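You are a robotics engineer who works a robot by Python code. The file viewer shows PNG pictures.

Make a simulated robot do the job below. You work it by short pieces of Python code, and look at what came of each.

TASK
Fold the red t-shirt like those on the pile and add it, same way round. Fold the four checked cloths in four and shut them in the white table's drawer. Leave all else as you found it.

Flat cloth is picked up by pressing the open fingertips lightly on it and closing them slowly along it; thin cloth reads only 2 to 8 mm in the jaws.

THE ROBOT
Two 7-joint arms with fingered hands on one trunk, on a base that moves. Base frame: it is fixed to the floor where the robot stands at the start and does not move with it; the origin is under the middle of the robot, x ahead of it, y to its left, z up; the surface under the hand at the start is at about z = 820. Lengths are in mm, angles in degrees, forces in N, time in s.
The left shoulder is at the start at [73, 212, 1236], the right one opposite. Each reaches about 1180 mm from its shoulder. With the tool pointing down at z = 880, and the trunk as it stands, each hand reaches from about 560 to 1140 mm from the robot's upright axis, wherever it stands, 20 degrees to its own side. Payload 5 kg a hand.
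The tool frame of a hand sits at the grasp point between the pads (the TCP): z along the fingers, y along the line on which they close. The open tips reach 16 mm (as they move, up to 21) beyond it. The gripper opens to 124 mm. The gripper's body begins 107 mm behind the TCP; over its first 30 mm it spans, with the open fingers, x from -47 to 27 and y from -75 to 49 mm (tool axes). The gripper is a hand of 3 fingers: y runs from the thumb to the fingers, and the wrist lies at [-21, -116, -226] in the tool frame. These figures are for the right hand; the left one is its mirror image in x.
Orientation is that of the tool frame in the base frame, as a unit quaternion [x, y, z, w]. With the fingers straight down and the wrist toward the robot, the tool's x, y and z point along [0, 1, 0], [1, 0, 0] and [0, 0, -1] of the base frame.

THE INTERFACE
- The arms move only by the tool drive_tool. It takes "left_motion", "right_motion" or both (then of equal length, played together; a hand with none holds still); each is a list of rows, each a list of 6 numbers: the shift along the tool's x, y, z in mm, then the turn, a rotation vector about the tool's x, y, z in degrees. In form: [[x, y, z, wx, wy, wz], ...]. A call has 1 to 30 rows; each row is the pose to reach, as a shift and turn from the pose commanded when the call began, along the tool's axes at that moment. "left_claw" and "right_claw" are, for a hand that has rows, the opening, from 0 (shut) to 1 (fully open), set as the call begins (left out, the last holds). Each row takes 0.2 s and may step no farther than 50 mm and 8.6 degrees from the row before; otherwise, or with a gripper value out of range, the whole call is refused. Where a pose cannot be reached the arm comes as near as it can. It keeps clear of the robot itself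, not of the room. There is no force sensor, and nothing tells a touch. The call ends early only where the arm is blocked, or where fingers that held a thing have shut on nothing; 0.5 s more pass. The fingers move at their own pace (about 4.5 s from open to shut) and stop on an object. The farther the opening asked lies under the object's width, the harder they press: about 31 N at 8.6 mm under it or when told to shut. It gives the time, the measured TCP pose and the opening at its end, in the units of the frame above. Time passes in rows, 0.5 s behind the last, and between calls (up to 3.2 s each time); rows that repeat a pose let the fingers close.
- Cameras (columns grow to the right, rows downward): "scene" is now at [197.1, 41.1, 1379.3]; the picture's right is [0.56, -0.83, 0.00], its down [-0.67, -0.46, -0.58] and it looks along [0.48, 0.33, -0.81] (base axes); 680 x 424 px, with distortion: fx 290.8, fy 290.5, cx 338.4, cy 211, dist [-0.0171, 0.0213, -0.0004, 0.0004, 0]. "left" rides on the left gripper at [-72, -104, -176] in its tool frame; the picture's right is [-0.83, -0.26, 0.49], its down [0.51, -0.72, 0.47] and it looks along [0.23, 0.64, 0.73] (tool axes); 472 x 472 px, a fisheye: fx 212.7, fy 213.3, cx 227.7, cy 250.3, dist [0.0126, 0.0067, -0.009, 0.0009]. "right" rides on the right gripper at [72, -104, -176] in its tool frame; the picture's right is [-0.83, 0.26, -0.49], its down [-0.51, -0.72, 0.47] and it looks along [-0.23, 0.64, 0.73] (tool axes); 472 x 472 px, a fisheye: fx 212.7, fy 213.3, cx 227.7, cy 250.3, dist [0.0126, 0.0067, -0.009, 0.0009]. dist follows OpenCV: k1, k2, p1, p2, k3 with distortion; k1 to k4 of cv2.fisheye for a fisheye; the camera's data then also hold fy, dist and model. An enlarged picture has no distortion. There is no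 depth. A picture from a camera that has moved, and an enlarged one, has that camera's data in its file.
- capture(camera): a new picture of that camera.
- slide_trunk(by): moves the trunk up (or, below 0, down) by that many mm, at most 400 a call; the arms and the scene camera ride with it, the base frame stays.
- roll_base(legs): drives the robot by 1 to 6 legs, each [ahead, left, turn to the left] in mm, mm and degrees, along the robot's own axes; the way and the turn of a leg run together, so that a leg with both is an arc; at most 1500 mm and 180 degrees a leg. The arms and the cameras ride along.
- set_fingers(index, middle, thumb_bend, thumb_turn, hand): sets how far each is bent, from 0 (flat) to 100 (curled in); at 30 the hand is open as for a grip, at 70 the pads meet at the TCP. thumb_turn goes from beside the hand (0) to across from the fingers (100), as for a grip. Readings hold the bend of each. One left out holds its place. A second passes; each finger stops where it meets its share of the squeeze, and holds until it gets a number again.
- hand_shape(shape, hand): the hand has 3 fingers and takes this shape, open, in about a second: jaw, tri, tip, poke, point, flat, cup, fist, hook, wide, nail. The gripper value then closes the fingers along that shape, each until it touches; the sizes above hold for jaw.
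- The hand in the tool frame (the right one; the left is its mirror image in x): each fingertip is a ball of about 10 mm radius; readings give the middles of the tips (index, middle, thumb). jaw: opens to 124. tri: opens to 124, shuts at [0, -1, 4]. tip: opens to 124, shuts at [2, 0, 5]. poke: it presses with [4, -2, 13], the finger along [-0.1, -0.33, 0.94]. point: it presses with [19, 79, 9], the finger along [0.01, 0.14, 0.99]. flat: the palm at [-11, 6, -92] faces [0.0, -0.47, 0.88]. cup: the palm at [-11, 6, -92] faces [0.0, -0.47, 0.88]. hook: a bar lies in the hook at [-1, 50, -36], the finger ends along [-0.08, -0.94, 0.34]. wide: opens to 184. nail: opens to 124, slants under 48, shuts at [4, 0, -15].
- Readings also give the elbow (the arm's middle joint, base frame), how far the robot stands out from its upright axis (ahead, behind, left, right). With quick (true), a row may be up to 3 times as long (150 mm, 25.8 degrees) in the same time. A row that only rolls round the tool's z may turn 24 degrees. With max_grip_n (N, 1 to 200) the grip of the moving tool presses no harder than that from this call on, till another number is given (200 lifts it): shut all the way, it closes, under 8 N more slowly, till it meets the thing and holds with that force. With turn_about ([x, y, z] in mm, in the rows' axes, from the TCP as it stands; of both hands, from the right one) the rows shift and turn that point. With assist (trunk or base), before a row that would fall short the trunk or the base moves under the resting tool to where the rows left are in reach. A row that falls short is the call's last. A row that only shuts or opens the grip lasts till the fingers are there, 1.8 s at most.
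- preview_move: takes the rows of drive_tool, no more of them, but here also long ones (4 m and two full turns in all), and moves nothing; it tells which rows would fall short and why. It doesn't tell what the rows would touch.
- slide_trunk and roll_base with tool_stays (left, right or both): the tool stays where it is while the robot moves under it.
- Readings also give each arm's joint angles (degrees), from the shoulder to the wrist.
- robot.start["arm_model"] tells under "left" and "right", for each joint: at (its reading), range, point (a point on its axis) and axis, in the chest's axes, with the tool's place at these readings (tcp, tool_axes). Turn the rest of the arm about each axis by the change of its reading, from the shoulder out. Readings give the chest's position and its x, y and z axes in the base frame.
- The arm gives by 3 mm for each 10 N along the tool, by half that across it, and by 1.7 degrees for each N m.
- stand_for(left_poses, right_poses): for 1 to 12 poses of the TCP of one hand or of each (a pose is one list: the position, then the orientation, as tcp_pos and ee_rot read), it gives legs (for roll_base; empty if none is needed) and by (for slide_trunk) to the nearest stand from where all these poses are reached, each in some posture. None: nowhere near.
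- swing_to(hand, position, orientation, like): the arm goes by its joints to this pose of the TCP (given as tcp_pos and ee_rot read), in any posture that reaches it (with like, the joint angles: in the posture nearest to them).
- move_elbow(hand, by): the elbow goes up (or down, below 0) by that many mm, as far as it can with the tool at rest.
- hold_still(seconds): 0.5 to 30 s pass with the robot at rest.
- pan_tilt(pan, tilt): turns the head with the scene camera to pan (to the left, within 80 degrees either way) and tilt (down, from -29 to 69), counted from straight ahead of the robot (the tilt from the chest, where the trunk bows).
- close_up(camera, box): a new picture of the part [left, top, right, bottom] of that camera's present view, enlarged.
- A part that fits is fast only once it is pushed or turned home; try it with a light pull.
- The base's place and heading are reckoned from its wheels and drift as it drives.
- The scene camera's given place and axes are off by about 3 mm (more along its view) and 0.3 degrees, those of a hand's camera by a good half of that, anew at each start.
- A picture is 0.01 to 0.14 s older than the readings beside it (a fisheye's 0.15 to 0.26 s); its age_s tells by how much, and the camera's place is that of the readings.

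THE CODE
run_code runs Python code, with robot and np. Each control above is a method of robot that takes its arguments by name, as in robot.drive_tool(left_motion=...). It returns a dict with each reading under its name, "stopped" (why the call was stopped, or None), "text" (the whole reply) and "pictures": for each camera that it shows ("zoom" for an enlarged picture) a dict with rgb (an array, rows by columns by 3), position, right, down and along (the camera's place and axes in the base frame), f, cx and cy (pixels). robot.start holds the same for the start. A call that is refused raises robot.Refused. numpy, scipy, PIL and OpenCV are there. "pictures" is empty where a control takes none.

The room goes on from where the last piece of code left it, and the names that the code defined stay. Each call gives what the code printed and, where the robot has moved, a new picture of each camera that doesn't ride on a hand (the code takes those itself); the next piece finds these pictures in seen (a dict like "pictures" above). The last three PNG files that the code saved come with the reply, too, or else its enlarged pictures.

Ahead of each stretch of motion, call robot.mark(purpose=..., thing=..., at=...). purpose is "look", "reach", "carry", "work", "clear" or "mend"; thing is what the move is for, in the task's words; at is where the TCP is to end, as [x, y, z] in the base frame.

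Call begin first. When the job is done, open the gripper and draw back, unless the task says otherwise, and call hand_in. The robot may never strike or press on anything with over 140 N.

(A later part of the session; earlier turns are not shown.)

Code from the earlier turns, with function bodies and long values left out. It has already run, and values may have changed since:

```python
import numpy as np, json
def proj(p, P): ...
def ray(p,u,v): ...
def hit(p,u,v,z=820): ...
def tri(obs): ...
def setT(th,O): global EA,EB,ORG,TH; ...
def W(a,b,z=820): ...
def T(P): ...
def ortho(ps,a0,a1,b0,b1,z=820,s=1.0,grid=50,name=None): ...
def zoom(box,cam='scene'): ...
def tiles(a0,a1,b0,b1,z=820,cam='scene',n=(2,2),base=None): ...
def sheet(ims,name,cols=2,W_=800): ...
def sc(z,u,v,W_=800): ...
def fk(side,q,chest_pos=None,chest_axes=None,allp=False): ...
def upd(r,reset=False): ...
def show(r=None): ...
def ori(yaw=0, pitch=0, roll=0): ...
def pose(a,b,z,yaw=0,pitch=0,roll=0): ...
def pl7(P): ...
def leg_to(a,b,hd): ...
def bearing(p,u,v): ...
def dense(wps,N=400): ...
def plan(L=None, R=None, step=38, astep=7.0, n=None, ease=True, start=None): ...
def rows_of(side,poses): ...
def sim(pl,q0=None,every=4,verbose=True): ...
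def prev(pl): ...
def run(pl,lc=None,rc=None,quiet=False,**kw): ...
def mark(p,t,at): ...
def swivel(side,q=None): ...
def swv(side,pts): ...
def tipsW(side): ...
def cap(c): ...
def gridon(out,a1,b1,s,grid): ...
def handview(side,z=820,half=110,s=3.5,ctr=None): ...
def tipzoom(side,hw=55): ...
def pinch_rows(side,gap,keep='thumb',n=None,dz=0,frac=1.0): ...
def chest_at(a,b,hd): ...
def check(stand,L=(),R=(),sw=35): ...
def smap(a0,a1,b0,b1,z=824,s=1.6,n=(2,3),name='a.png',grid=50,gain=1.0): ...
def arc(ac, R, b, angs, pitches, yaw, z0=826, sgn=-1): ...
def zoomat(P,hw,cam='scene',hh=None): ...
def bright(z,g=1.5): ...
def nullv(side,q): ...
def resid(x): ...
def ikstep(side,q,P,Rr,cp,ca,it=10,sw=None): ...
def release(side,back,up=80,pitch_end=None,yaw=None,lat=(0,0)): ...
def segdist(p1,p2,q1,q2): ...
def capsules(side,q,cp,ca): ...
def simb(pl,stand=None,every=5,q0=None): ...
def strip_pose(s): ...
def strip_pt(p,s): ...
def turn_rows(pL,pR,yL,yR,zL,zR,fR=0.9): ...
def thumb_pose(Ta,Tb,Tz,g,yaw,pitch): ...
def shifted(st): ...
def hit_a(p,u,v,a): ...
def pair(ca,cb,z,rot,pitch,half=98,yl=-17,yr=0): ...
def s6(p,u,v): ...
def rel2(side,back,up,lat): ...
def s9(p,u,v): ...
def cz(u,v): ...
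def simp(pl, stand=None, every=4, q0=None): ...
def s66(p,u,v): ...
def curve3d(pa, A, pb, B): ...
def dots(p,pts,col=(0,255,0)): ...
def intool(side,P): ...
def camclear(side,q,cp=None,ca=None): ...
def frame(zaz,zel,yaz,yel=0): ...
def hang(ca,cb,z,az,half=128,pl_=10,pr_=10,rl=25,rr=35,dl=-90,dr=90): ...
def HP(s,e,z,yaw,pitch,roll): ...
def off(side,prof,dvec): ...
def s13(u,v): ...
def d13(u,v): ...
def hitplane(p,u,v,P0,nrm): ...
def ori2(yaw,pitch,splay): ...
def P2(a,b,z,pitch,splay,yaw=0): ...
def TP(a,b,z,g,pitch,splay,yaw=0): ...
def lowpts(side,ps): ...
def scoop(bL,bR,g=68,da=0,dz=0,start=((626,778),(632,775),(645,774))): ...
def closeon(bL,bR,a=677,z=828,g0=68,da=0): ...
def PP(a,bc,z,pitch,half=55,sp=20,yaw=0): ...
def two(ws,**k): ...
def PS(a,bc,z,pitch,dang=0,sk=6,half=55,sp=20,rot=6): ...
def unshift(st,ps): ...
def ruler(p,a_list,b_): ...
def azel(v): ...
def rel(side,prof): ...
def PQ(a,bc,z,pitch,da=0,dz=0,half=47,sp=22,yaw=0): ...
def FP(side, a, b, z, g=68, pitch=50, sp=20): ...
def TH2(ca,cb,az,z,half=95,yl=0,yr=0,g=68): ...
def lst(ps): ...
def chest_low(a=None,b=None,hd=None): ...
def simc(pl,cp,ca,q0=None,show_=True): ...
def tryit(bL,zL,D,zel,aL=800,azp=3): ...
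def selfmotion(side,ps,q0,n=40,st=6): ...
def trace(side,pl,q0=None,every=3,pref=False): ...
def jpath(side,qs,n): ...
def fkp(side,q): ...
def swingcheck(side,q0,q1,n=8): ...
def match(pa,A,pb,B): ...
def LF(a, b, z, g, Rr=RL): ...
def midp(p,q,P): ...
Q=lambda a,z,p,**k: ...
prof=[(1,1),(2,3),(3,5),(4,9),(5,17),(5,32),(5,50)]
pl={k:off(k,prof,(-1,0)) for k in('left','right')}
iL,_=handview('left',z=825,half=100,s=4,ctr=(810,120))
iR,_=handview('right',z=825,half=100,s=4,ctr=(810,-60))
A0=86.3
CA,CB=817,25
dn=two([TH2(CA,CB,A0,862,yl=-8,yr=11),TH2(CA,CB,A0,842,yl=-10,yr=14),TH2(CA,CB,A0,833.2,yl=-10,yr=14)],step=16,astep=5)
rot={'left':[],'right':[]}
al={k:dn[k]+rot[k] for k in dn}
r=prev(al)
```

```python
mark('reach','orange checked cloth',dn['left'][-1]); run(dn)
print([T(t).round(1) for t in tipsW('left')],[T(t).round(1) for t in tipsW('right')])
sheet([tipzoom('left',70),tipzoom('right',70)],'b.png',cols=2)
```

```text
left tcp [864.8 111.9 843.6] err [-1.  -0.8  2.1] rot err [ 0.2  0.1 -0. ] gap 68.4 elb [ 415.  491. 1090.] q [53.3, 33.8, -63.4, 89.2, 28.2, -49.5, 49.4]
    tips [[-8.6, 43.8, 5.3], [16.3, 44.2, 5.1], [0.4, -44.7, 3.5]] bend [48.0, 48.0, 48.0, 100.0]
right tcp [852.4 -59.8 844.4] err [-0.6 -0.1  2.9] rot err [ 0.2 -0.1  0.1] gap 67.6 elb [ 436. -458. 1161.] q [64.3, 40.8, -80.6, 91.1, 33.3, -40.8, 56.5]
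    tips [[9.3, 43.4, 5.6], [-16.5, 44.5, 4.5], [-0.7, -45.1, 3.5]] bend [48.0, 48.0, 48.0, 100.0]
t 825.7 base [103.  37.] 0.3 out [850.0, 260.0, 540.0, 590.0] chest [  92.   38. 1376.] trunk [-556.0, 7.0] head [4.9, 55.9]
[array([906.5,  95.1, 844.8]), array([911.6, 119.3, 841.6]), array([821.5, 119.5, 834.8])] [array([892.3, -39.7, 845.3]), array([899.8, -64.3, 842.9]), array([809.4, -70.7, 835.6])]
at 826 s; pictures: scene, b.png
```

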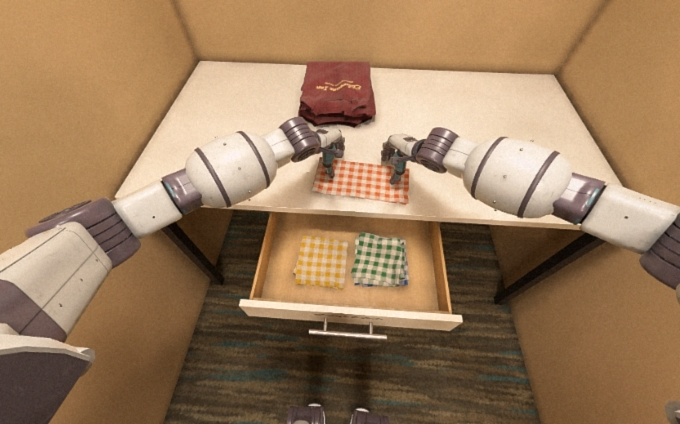

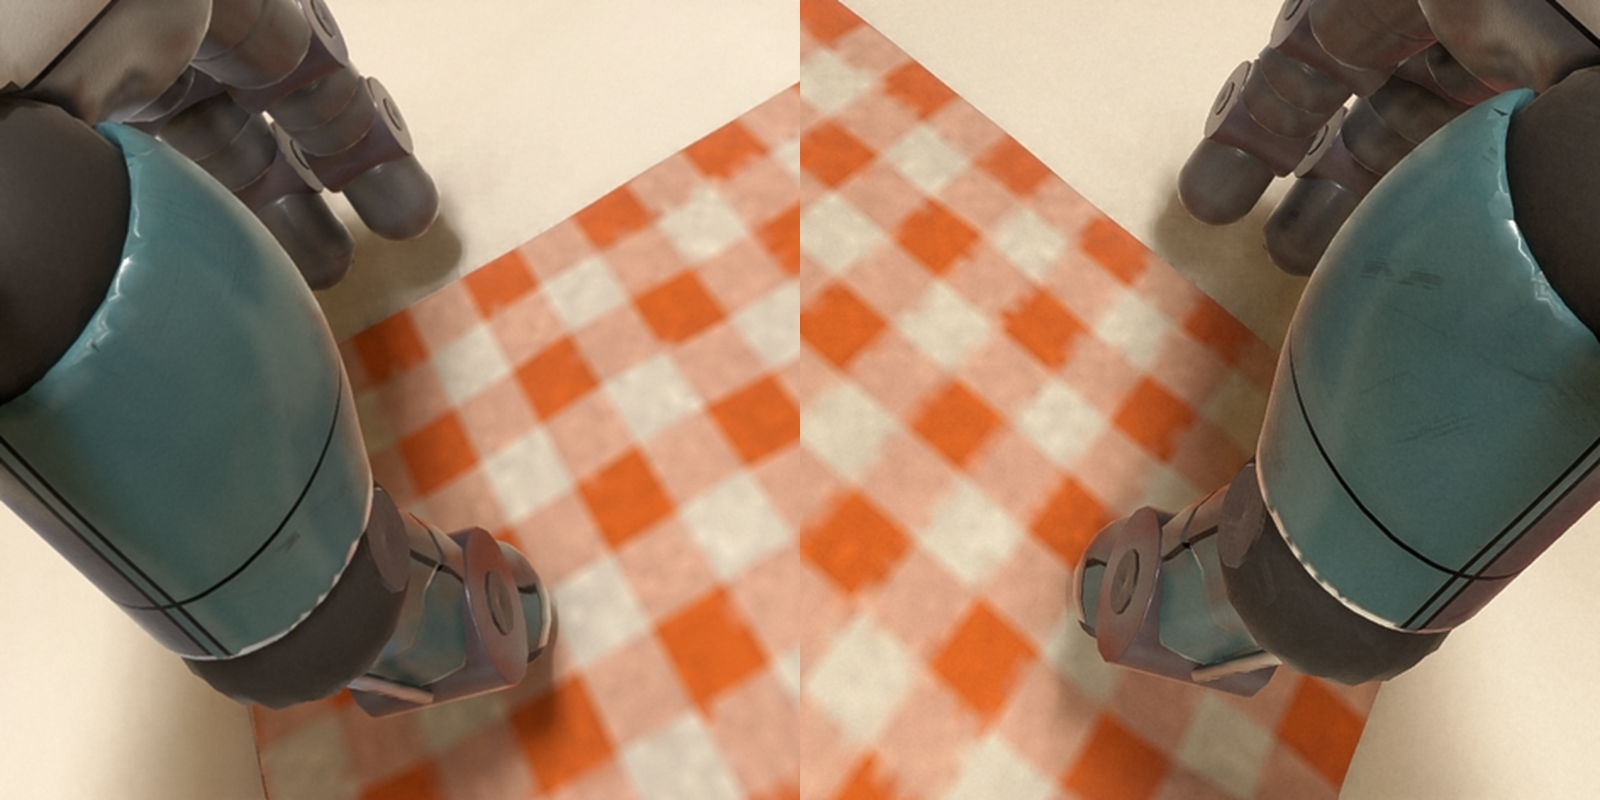

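```python
rot['left']=[(p+np.array([0,0,-1.0]),R_) for p,R_ in rot['left']]
mark('work','orange checked cloth',rot['right'][-1]); run(rot)
ps=smap(640,1000,-120,180,z=825,s=3,n=(2,2),name='a.png',grid=20)
iR,_=handview('right',z=825,half=100,s=4,ctr=(730,32)); iL,_=handview('left',z=825,half=100,s=4,ctr=(890,32)); sheet([iL,iR],'b.png',cols=2)
```

```text
left tcp [931.9  -4.5 842.9] err [-0.4 -0.8  2.4] rot err [ 0.2 -0.  -0.1] gap 67.3 elb [ 518.  345. 1138.] q [66.8, 15.2, -67.3, 50.9, 91.6, -47.0, -39.5]
    tips [[-8.6, 43.8, 5.3], [16.3, 44.2, 5.1], [-1.0, -44.1, 2.6]] bend [48.0, 48.0, 49.0, 100.0]
right tcp [762.   30.2 845.4] err [-0.3 -0.5  3.9] rot err [0.2 0.2 0.1] gap 67.6 elb [ 420. -415. 1095.] q [55.0, 34.6, -75.9, 104.4, 12.9, -65.3, 79.1]
    tips [[9.3, 43.4, 5.6], [-16.5, 44.5, 4.5], [-0.7, -45.1, 3.5]] bend [48.0, 48.0, 49.0, 100.0]
t 832.1 base [103.  37.] 0.3 out [900.0, 260.0, 400.0, 540.0] chest [  91.   38. 1376.] trunk [-556.0, 7.0] head [4.9, 55.9]
at 832 s; pictures: scene, a.png, b.png
```

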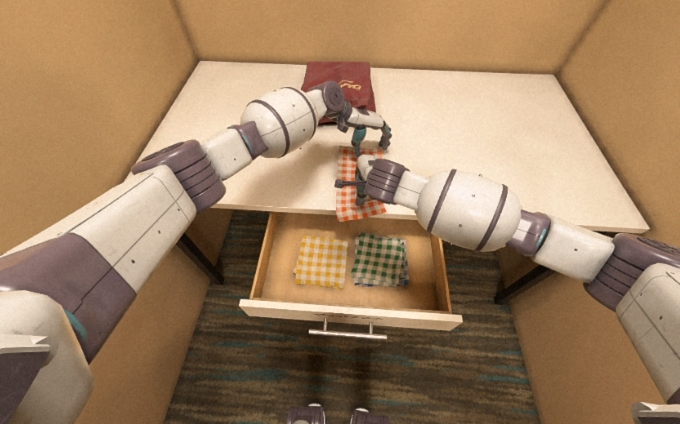

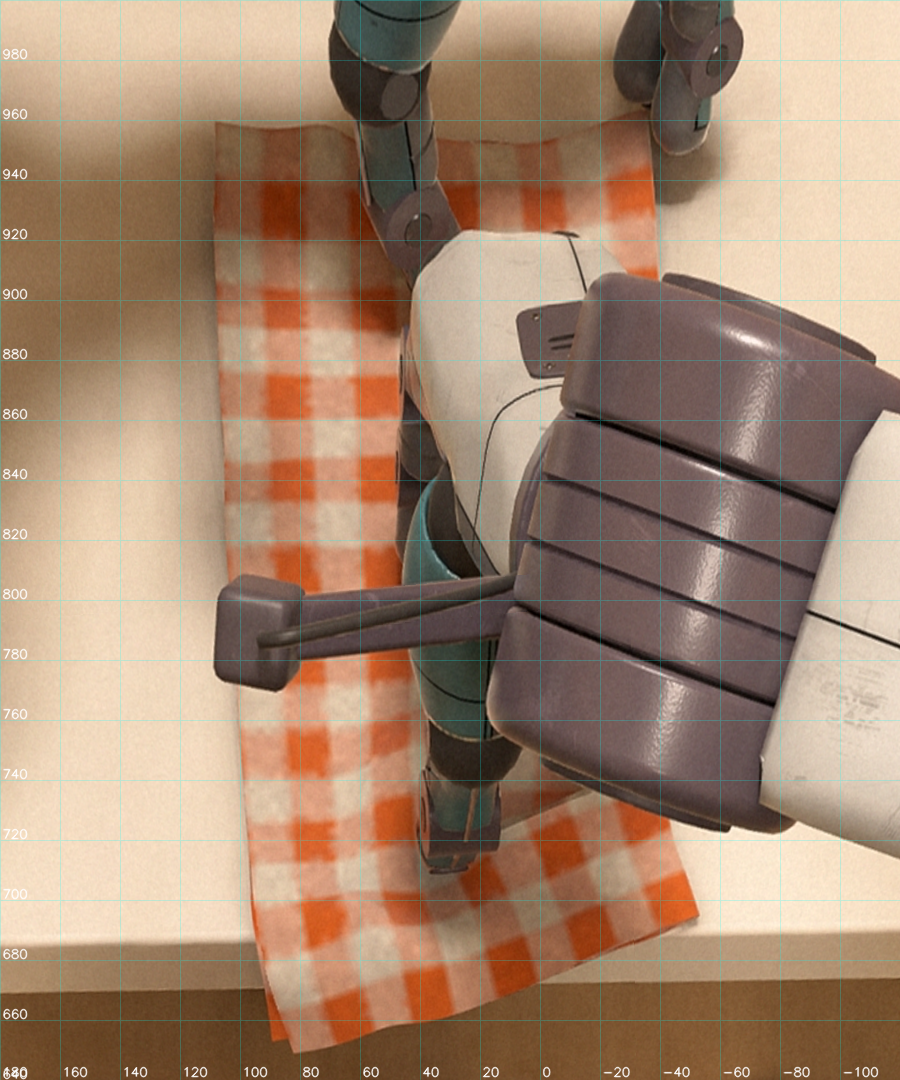

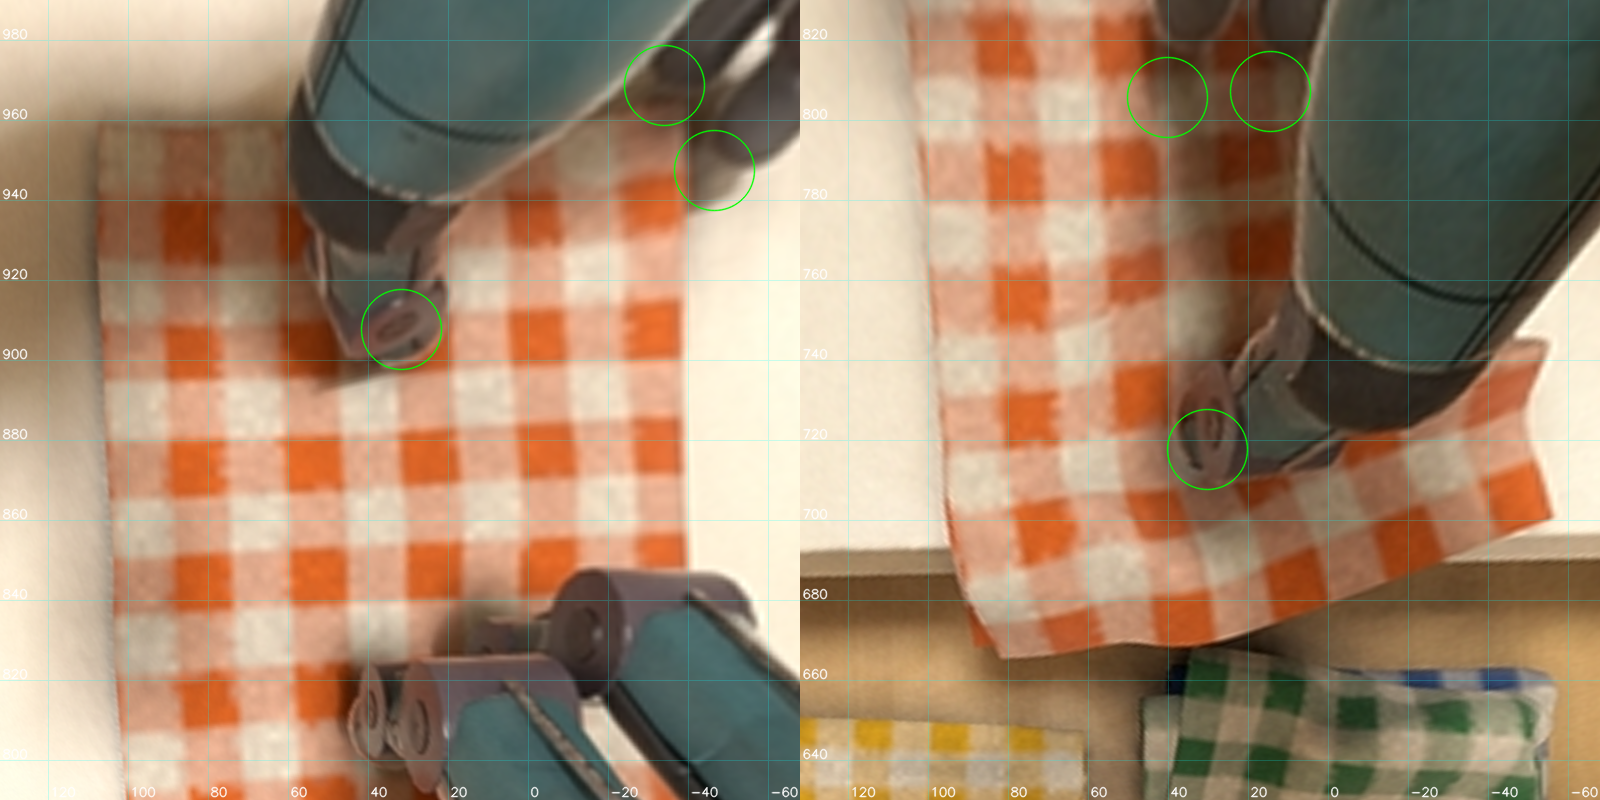

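```python
tw={'right':[TH2(814,32,0.5,833.0,yl=-58,yr=y)[1] for y in (-2,-6,-11,-16,-20,-23,-24)]}
trace('right',tw,every=9); simb(tw,every=0); r=prev(tw)
if 'every row' in r['text']:
    run(tw)
    ps=smap(640,1000,-120,180,z=825,s=3,n=(2,2),name='a.png',grid=20)
    iR,_=handview('right',z=825,half=100,s=4,ctr=(730,32)); sheet([iR,zoomat(W(730,0,825),40,'left')],'b.png',cols=2)
```

```text
0 [762.  29. 841.] elb [ 418. -411. 1091.] [ 54.  34. -76. 104.  11. -67.  81.] e 0.0 cam (106, 0)
   6 [758.  13. 841.] elb [ 415. -376. 1061.] [ 51.  29. -72. 104.   5. -86.  95.] e 0.0 cam (106, 0)
arms apart 70 max ik err 0.0 b range -384 415
preview: every row is in reach
left tcp [932.2  -5.1 843.6] err [-0.1 -1.4  3.1] rot err [ 0.3  0.  -0.1] gap 69.5 elb [ 519.  345. 1139.] q [67.0, 15.2, -67.4, 50.9, 91.5, -47.1, -39.3]
    tips [[-8.6, 43.8, 5.3], [16.3, 44.2, 5.1], [-0.3, -45.3, 3.5]] bend [48.0, 48.0, 46.0, 100.0]
right tcp [758.   12.7 845.4] err [-0.4 -0.5  4.1] rot err [ 0.2  0.2 -0.2] gap 67.6 elb [ 418. -378. 1064.] q [51.6, 29.6, -72.6, 104.2, 5.4, -85.7, 95.3]
    tips [[9.3, 43.4, 5.6], [-16.5, 44.5, 4.5], [0.1, -44.7, 3.6]] bend [48.0, 48.0, 48.0, 100.0]
t 834.1 base [103.  37.] 0.3 out [900.0, 260.0, 400.0, 500.0] chest [  91.   38. 1376.] trunk [-556.0, 7.0] head [4.9, 55.9]
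at 834 s; pictures: scene, a.png, b.png
```

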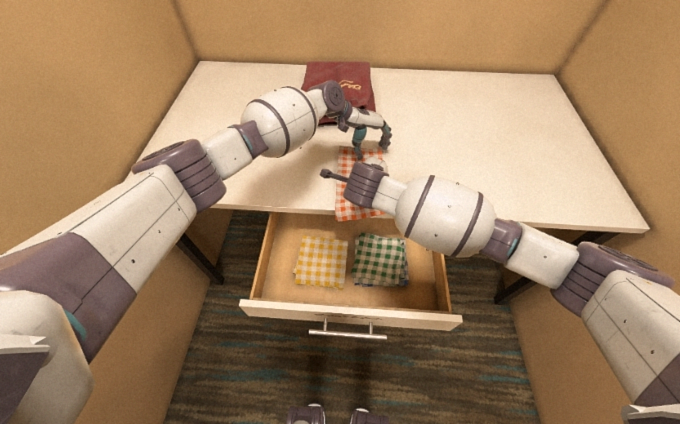

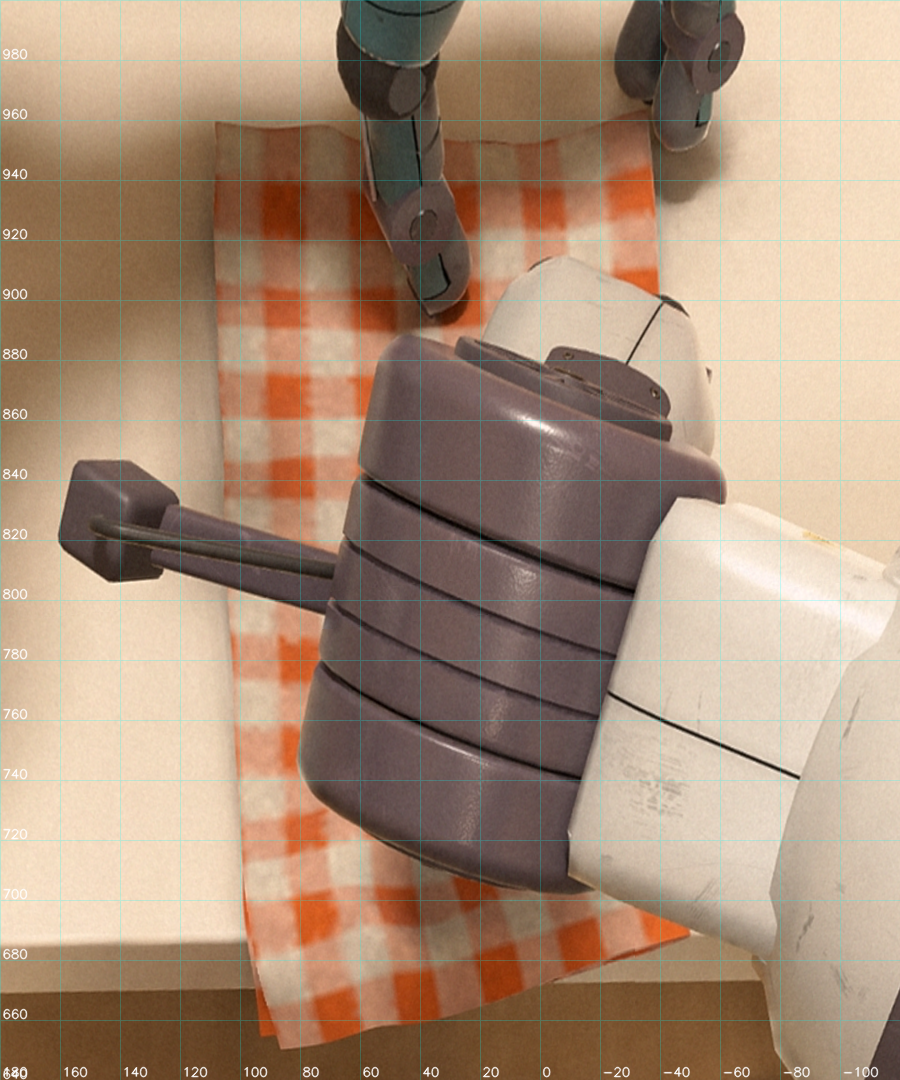

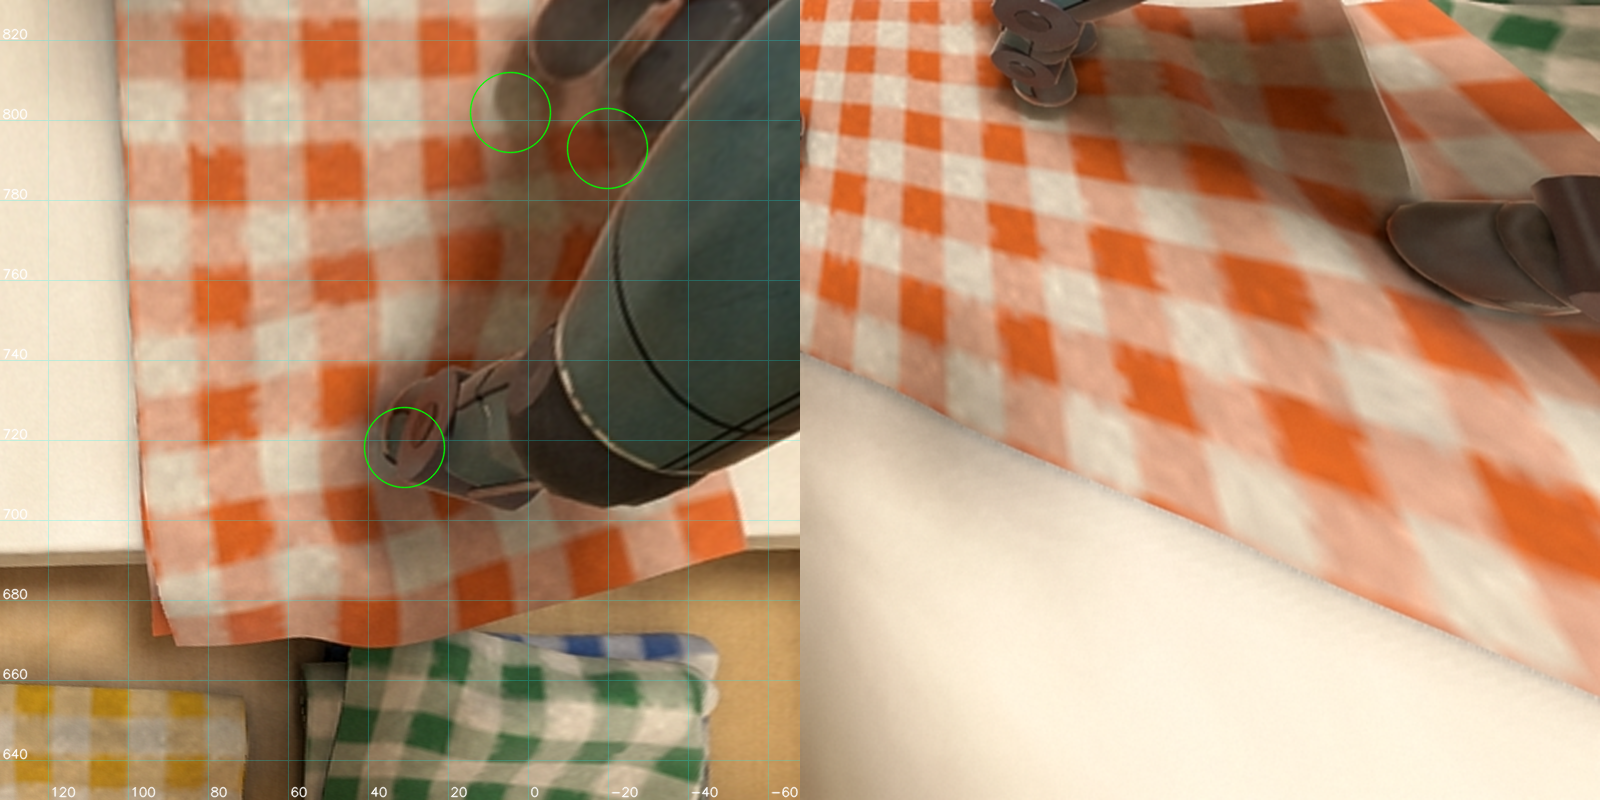

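```python
up=[TP(719,30,845,68,8,8,-22),TP(718,10,868,68,12,10,-12),TP(714,-24,866,68,16,12,0)]
pl=plan(R=up,step=14,astep=5); r=prev(pl)
if 'every row' in r['text']:
    mark('reach','orange checked cloth',TP(714,-26,833,68,16,12,0)); run(pl)
    ps=smap(640,1000,-120,180,z=825,s=3,n=(2,2),name='a.png',grid=20)
    iR,_=handview('right',z=825,half=100,s=4,ctr=(730,20)); sheet([iR,zoomat(W(730,-10,825),45,'left')],'b.png',cols=2)
```

```text
preview: every row is in reach
left tcp [932.5  -3.6 842.9] err [0.2 0.  2.4] rot err [ 0.3  0.  -0.1] gap 68.0 elb [ 520.  346. 1138.] q [67.0, 15.3, -67.4, 51.0, 91.5, -47.1, -39.3]
    tips [[-8.6, 43.8, 5.3], [16.3, 44.2, 5.1], [-0.3, -46.1, 2.7]] bend [48.0, 48.0, 49.0, 100.0]
right tcp [755.1 -25.  882. ] err [-0.4 -0.3  1.1] rot err [0.  0.1 0. ] gap 68.4 elb [ 377. -481. 1115.] q [52.6, 44.1, -74.8, 112.4, 3.2, -58.2, 85.3]
    tips [[9.3, 43.4, 5.6], [-16.5, 44.5, 4.5], [0.1, -44.7, 3.6]] bend [48.0, 48.0, 48.0, 100.0]
t 836.4 base [103.  37.] 0.3 out [900.0, 260.0, 400.0, 610.0] chest [  93.   38. 1376.] trunk [-556.0, 7.0] head [4.9, 55.9]
at 836 s; pictures: scene, a.png, b.png
```

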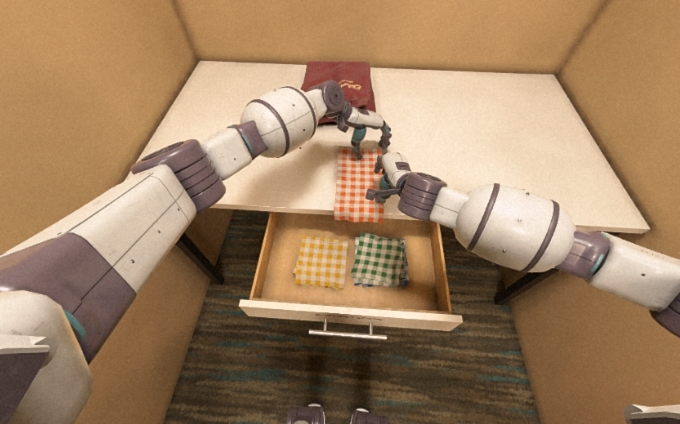

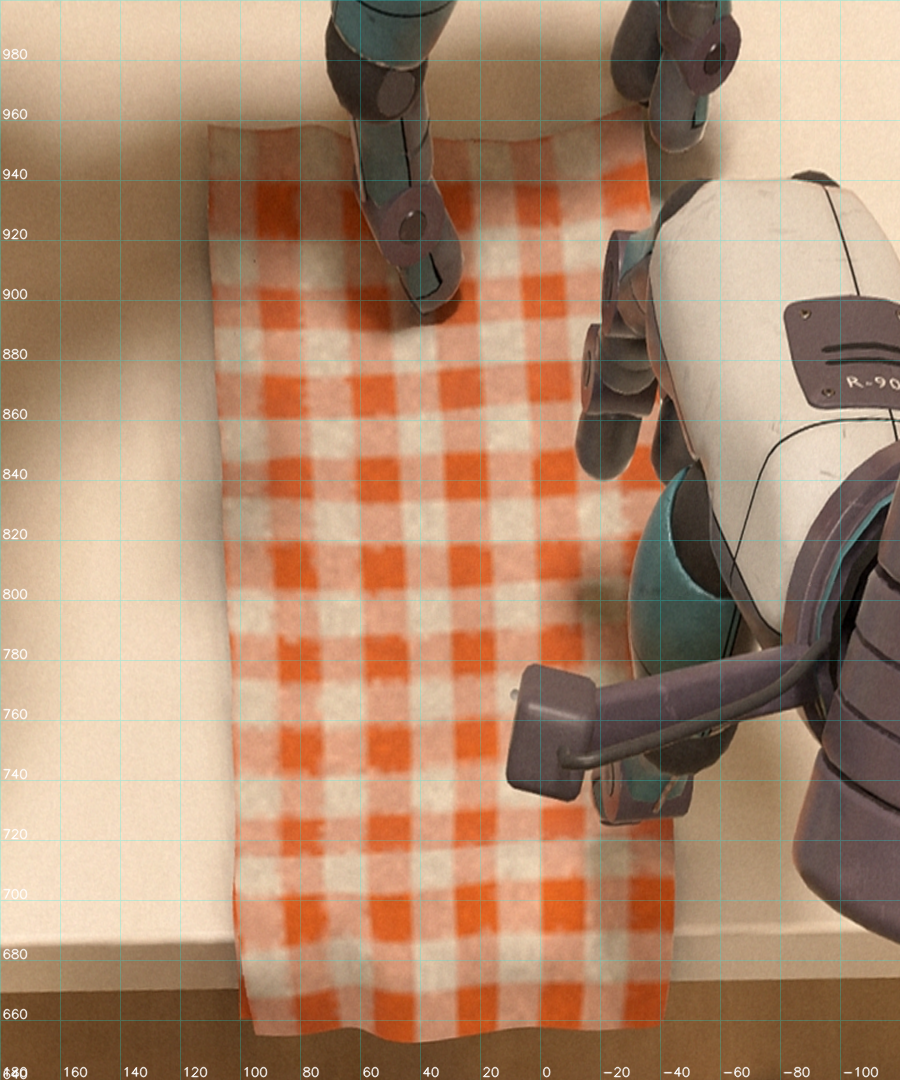

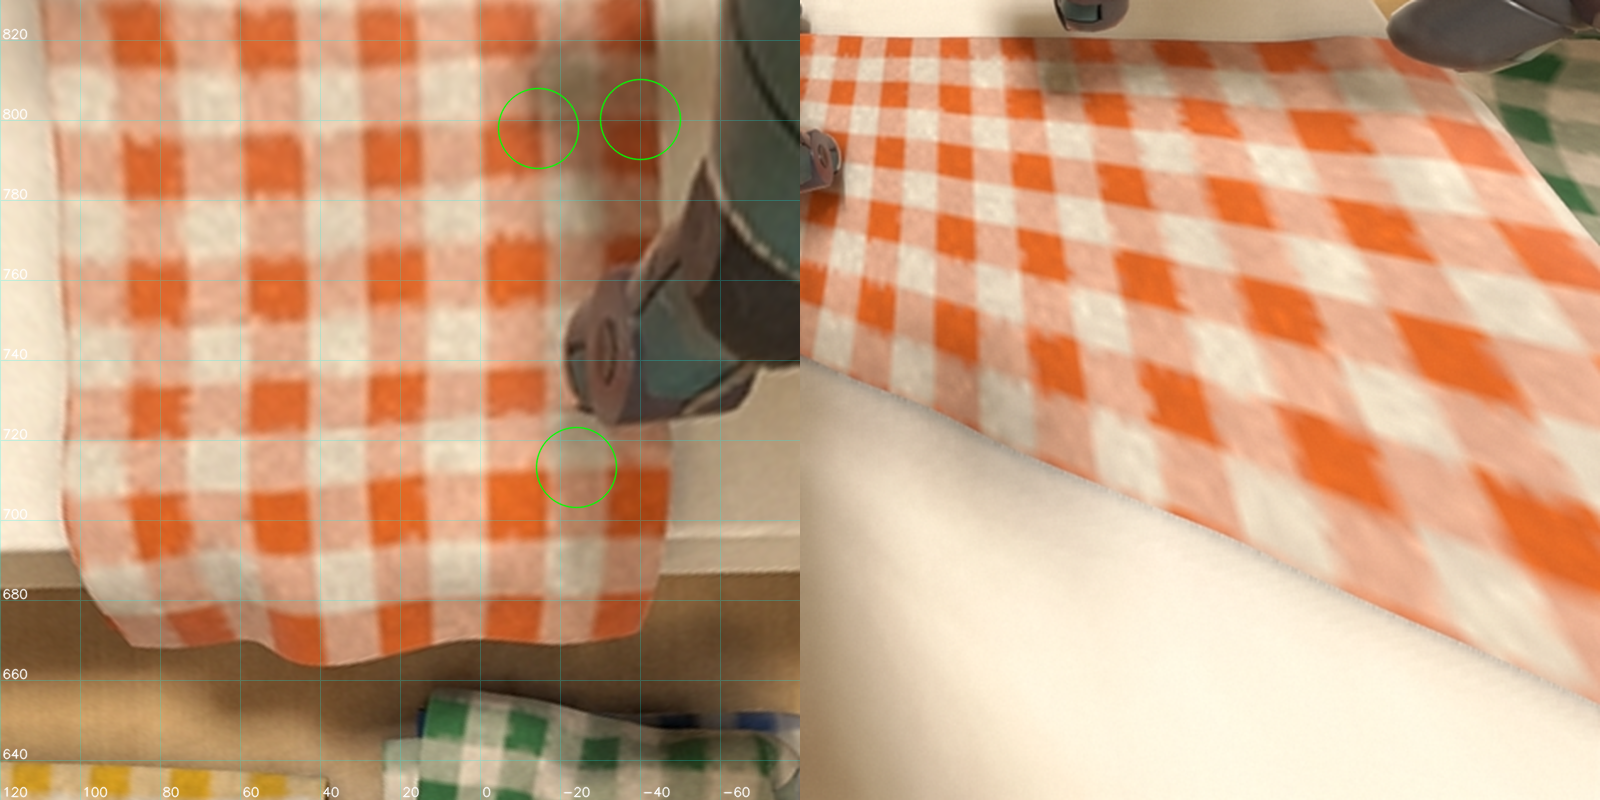

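```python
bL,bR=80,-22
Lw=[TP(908,36,860,68,10,-9,-54),TP(850,110,900,68,22,-14,-28),TP(705,115,885,68,40,-19,-6),TP(632,88,830,68,49,-21,0),TP(628,bL,786,68,50,-21,0)]
Rw=[TP(700,-30,868,68,20,14,0),TP(665,-36,866,68,32,18,0),TP(640,-30,850,68,44,20,0),TP(630,-24,820,68,49,21,0),TP(631,bR,786,68,50,21,0)]
pl=plan(L=Lw,R=Rw,step=30,astep=7); print(len(pl['left']))
trace('left',pl,every=4); trace('right',pl,every=6); simb(pl,every=0); r=prev(pl)
print(lowpts('left',Lw[-1]),lowpts('right',Rw[-1]))
```

```text
26
   0 [933.  -3. 849.] elb [ 517.  353. 1138.] [ 67.  16. -67.  52.  91. -46. -38.] e 0.0 cam (103, 26)
   4 [932.  10. 882.] elb [ 502.  399. 1137.] [ 66.  22. -67.  62.  88. -40. -27.] e 0.0 cam (106, 10)
   8 [900.  78. 916.] elb [ 439.  505. 1133.] [ 60.  36. -66.  83.  68. -28.   5.] e 0.0 cam (106, 0)
   12 [819. 107. 918.] elb [ 302.  528. 1031.] [ 34.  38. -45. 103.  21. -27.  40.] e 0.0 cam (106, 0)
   16 [716. 110. 911.] elb [123. 449. 936.] [  6.  26. -25. 116.  -9. -23.  47.] e 0.0 cam (106, 0)
   20 [659.  90. 868.] elb [ 16. 346. 913.] [ -7.  13. -18. 114. -24.  -8.  44.] e 0.0 cam (106, 0)
   24 [654.  82. 830.] elb [  2. 312. 910.] [ -9.   9. -16. 109. -26.  -1.  43.] e 0.0 cam (106, 0)
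   25 [654.  81. 822.] elb [  1. 305. 909.] [ -9.   8. -15. 108. -27.   0.  42.] e 0.0 cam (106, 0)
   0 [751. -26. 882.] elb [ 371. -484. 1114.] [ 52.  45. -75. 113.   2. -58.  86.] e 0.0 cam (106, 0)
   6 [721. -35. 890.] elb [ 328. -506. 1102.] [ 45.  48. -73. 118. -14. -54.  94.] e 0.0 cam (106, 0)
   12 [684. -35. 889.] elb [ 272. -515. 1077.] [ 34.  50. -71. 119. -40. -50. 106.] e 0.0 cam (106, 0)
   18 [659. -27. 869.] elb [ 240. -505. 1050.] [ 28.  48. -70. 115. -62. -50. 118.] e 0.0 cam (106, 0)
   24 [657. -23. 828.] elb [ 233. -488. 1032.] [ 26.  45. -71. 109. -72. -50. 125.] e 0.0 cam (106, 0)
   25 [657. -23. 822.] elb [ 233. -486. 1029.] [ 26.  45. -71. 108. -73. -50. 126.] e 0.0 cam (106, 0)
arms apart 28 max ik err 0.0 b range -467 572
preview: every row is in reach
{'wrist': array([424., 182., 863.]), 'cam': array([442.,  77., 864.]), 'body': array([537., 129., 831.])} {'wrist': array([ 427., -124.,  863.]), 'cam': array([445., -19., 864.]), 'body': array([540., -71., 831.])}
at 836 s; pictures: scene
```

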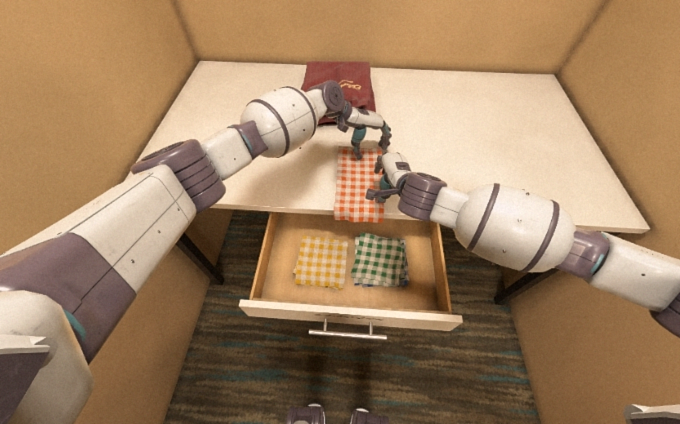

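```python
for Lw in ([TP(908,38,860,68,7,-8,-52),TP(845,112,892,68,9,-9,-16),TP(735,118,885,68,18,-13,-2),TP(640,92,842,68,42,-19,0),TP(628,bL,786,68,50,-21,0)],
           [TP(908,38,860,68,7,-8,-50),TP(845,112,892,68,9,-6,-8),TP(735,118,885,68,22,-9,6),TP(640,92,842,68,44,-17,4),TP(628,bL,786,68,50,-21,0)]):
    pl=plan(L=Lw,R=Rw,step=30,astep=7); print(len(pl['left']))
    trace('left',pl,every=4); simb(pl,every=0); r=prev(pl)
```

```text
27
   0 [933.  -2. 849.] elb [ 518.  354. 1140.] [ 67.  16. -68.  53.  91. -46. -37.] e 0.0 cam (103, 25)
   4 [934.  13. 876.] elb [ 511.  395. 1151.] [ 68.  21. -71.  62.  82. -41. -18.] e 0.0 cam (106, 3)
   8 [914.  68. 896.] elb [ 478.  470. 1156.] [ 67.  31. -73.  79.  58. -39.  19.] e 0.0 cam (106, 0)
   12 [854. 109. 902.] elb [ 409.  525. 1116.] [ 56.  39. -65.  97.  26. -47.  55.] e 0.0 cam (106, 0)
   16 [746. 114. 899.] elb [ 301.  560. 1059.] [ 37.  44. -59. 115.  -6. -51.  77.] e 0.0 cam (106, 0)
   20 [673.  94. 876.] elb [ 191.  543. 1001.] [ 18.  41. -53. 117. -45. -42.  95.] e 0.0 cam (106, 0)
   24 [657.  84. 840.] elb [148. 516. 975.] [ 11.  37. -50. 111. -69. -36. 111.] e 0.0 cam (106, 0)
   26 [654.  81. 822.] elb [141. 506. 968.] [ 10.  36. -50. 108. -79. -35. 118.] e 0.0 cam (106, 0)
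arms apart 28 max ik err 0.0 b range -467 542
preview: every row is in reach
29
   0 [934.  -2. 848.] elb [ 517.  354. 1139.] [ 67.  16. -68.  53.  90. -46. -36.] e 0.0 cam (104, 24)
   4 [936.  11. 873.] elb [ 512.  393. 1151.] [ 68.  21. -71.  62.  81. -41. -16.] e 0.0 cam (106, 0)
   8 [923.  54. 891.] elb [ 489.  453. 1156.] [ 67.  29. -73.  76.  57. -39.  20.] e 0.0 cam (106, 0)
   12 [886. 107. 902.] elb [ 442.  495. 1126.] [ 60.  34. -68.  92.  26. -54.  56.] e 0.0 cam (106, 0)
   16 [784. 122. 904.] elb [ 354.  535. 1072.] [ 45.  40. -64. 112.  -3. -64.  79.] e 0.0 cam (106, 0)
   20 [693. 105. 889.] elb [ 262.  556. 1035.] [ 30.  43. -65. 119. -37. -58.  95.] e 0.0 cam (106, 0)
   24 [661.  89. 859.] elb [ 223.  552. 1017.] [ 24.  43. -66. 114. -60. -51. 110.] e 0.0 cam (106, 0)
   28 [654.  81. 822.] elb [ 215.  545. 1009.] [ 23.  42. -67. 108. -74. -47. 123.] e 0.0 cam (106, 0)
arms apart 28 max ik err 0.0 b range -467 511
preview: every row is in reach
at 836 s; pictures: scene
```

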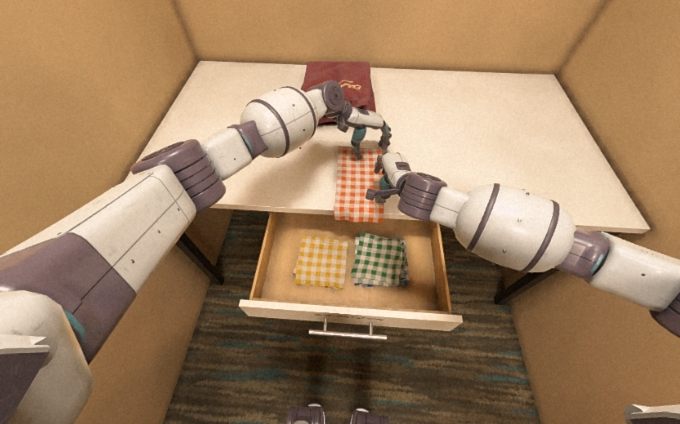

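```python
mark('reach','orange checked cloth',TP(678,bL,827,68,50,-21,0)); run(pl)
sheet([tipzoom('left',75),tipzoom('right',75),zoomat(W(680,30,810),45)],'b.png',cols=2)
```

```text
left tcp [654.   80.5 822.9] err [-0.2 -0.6  1.4] rot err [ 0.1  0.3 -0.2] gap 68.0 elb [ 217.  544. 1009.] q [22.9, 41.8, -67.8, 107.9, -73.0, -48.0, 122.6]
    tips [[-8.6, 43.8, 5.3], [16.3, 44.2, 5.1], [-0.6, -44.9, 3.3]] bend [48.0, 48.0, 49.0, 100.0]
right tcp [656.8 -23.4 822. ] err [-0.3 -0.4  0.5] rot err [-0.3  0.   0. ] gap 68.4 elb [ 237. -487. 1032.] q [26.5, 45.0, -72.5, 107.8, -73.1, -50.7, 126.8]
    tips [[9.3, 43.4, 5.6], [-16.5, 44.5, 4.5], [0.1, -44.7, 3.6]] bend [48.0, 48.0, 48.0, 100.0]
t 843.3 base [103.  37.] 0.3 out [610.0, 260.0, 590.0, 620.0] chest [  92.   38. 1376.] trunk [-556.0, 7.0] head [4.9, 55.9]
at 843 s; pictures: scene, b.png
```

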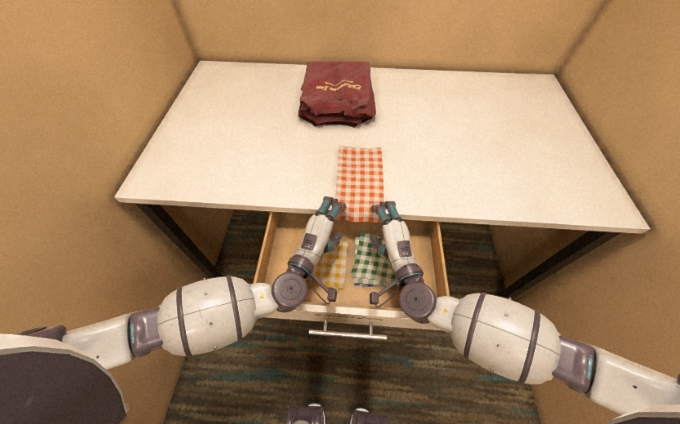

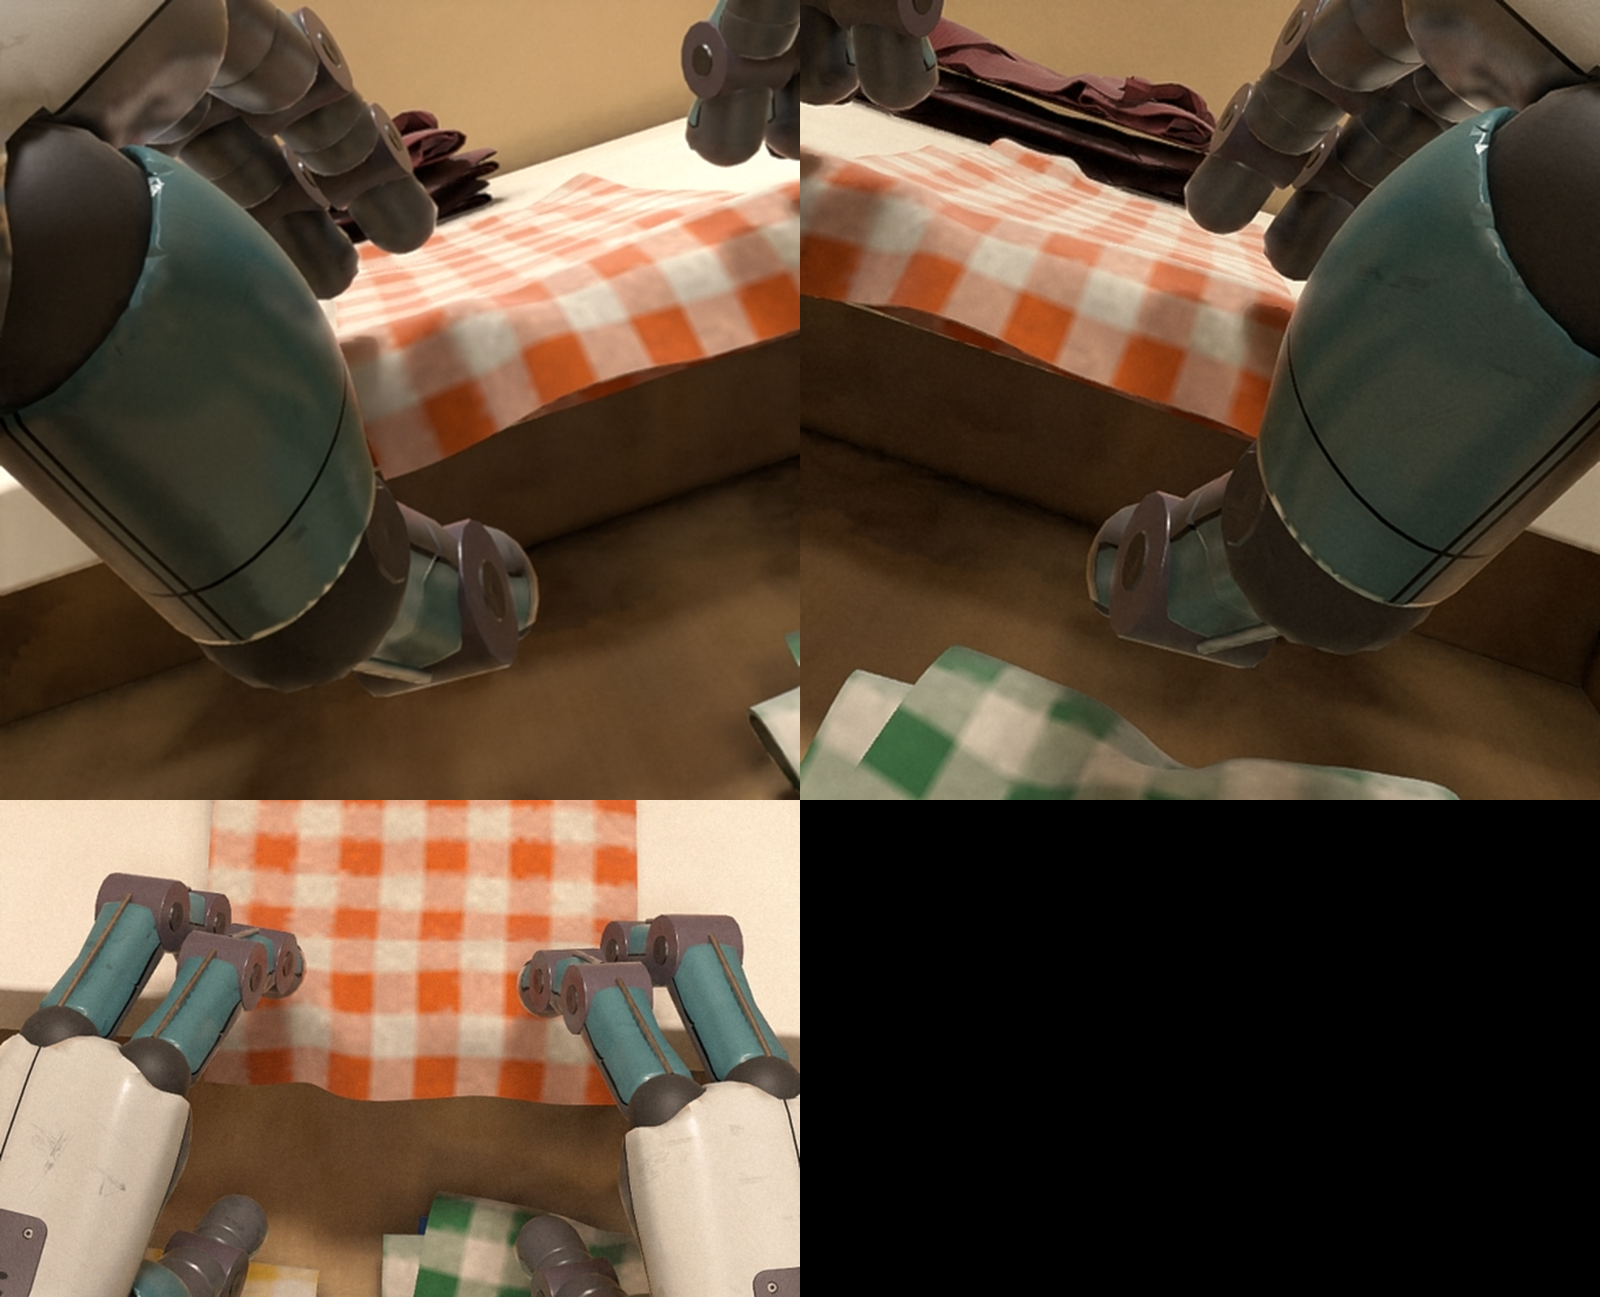

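```python
path=[(633,779),(642,775),(655,774.5),(670,774.5),(684,775),(692,777),(690,783),(685,790),(681,799),(679,809),(678,819),(678,827)]
pl={'left':[TP(a,bL,z,68,50,-21) for a,z in path],'right':[TP(a+3,bR,z,68,50,21) for a,z in path]}
r=prev(pl)
if 'every row' in r['text']:
    run(pl); sheet([tipzoom('left',75),tipzoom('right',75),zoomat(W(680,30,825),45)],'b.png',cols=2)
```

```text
preview: every row is in reach
left tcp [704.2  80.6 863.8] err [ 0.  -0.5  1.3] rot err [-0.   0.3 -0.2] gap 68.0 elb [ 248.  544. 1020.] q [27.6, 41.6, -66.0, 108.7, -65.1, -45.3, 117.8]
    tips [[-8.6, 43.8, 5.3], [16.3, 44.2, 5.1], [-0.6, -44.9, 3.3]] bend [48.0, 48.0, 48.0, 100.0]
right tcp [707.2 -23.7 863.1] err [ 0.  -0.6  0.6] rot err [-0.3  0.   0. ] gap 68.4 elb [ 265. -487. 1044.] q [31.1, 45.0, -70.5, 108.6, -65.8, -47.5, 122.6]
    tips [[9.3, 43.4, 5.6], [-16.5, 44.5, 4.5], [0.1, -44.7, 3.6]] bend [48.0, 48.0, 48.0, 100.0]
t 846.2 base [103.  37.] 0.3 out [660.0, 260.0, 590.0, 620.0] chest [  92.   38. 1376.] trunk [-556.0, 7.0] head [4.9, 55.9]
at 846 s; pictures: scene, b.png
```

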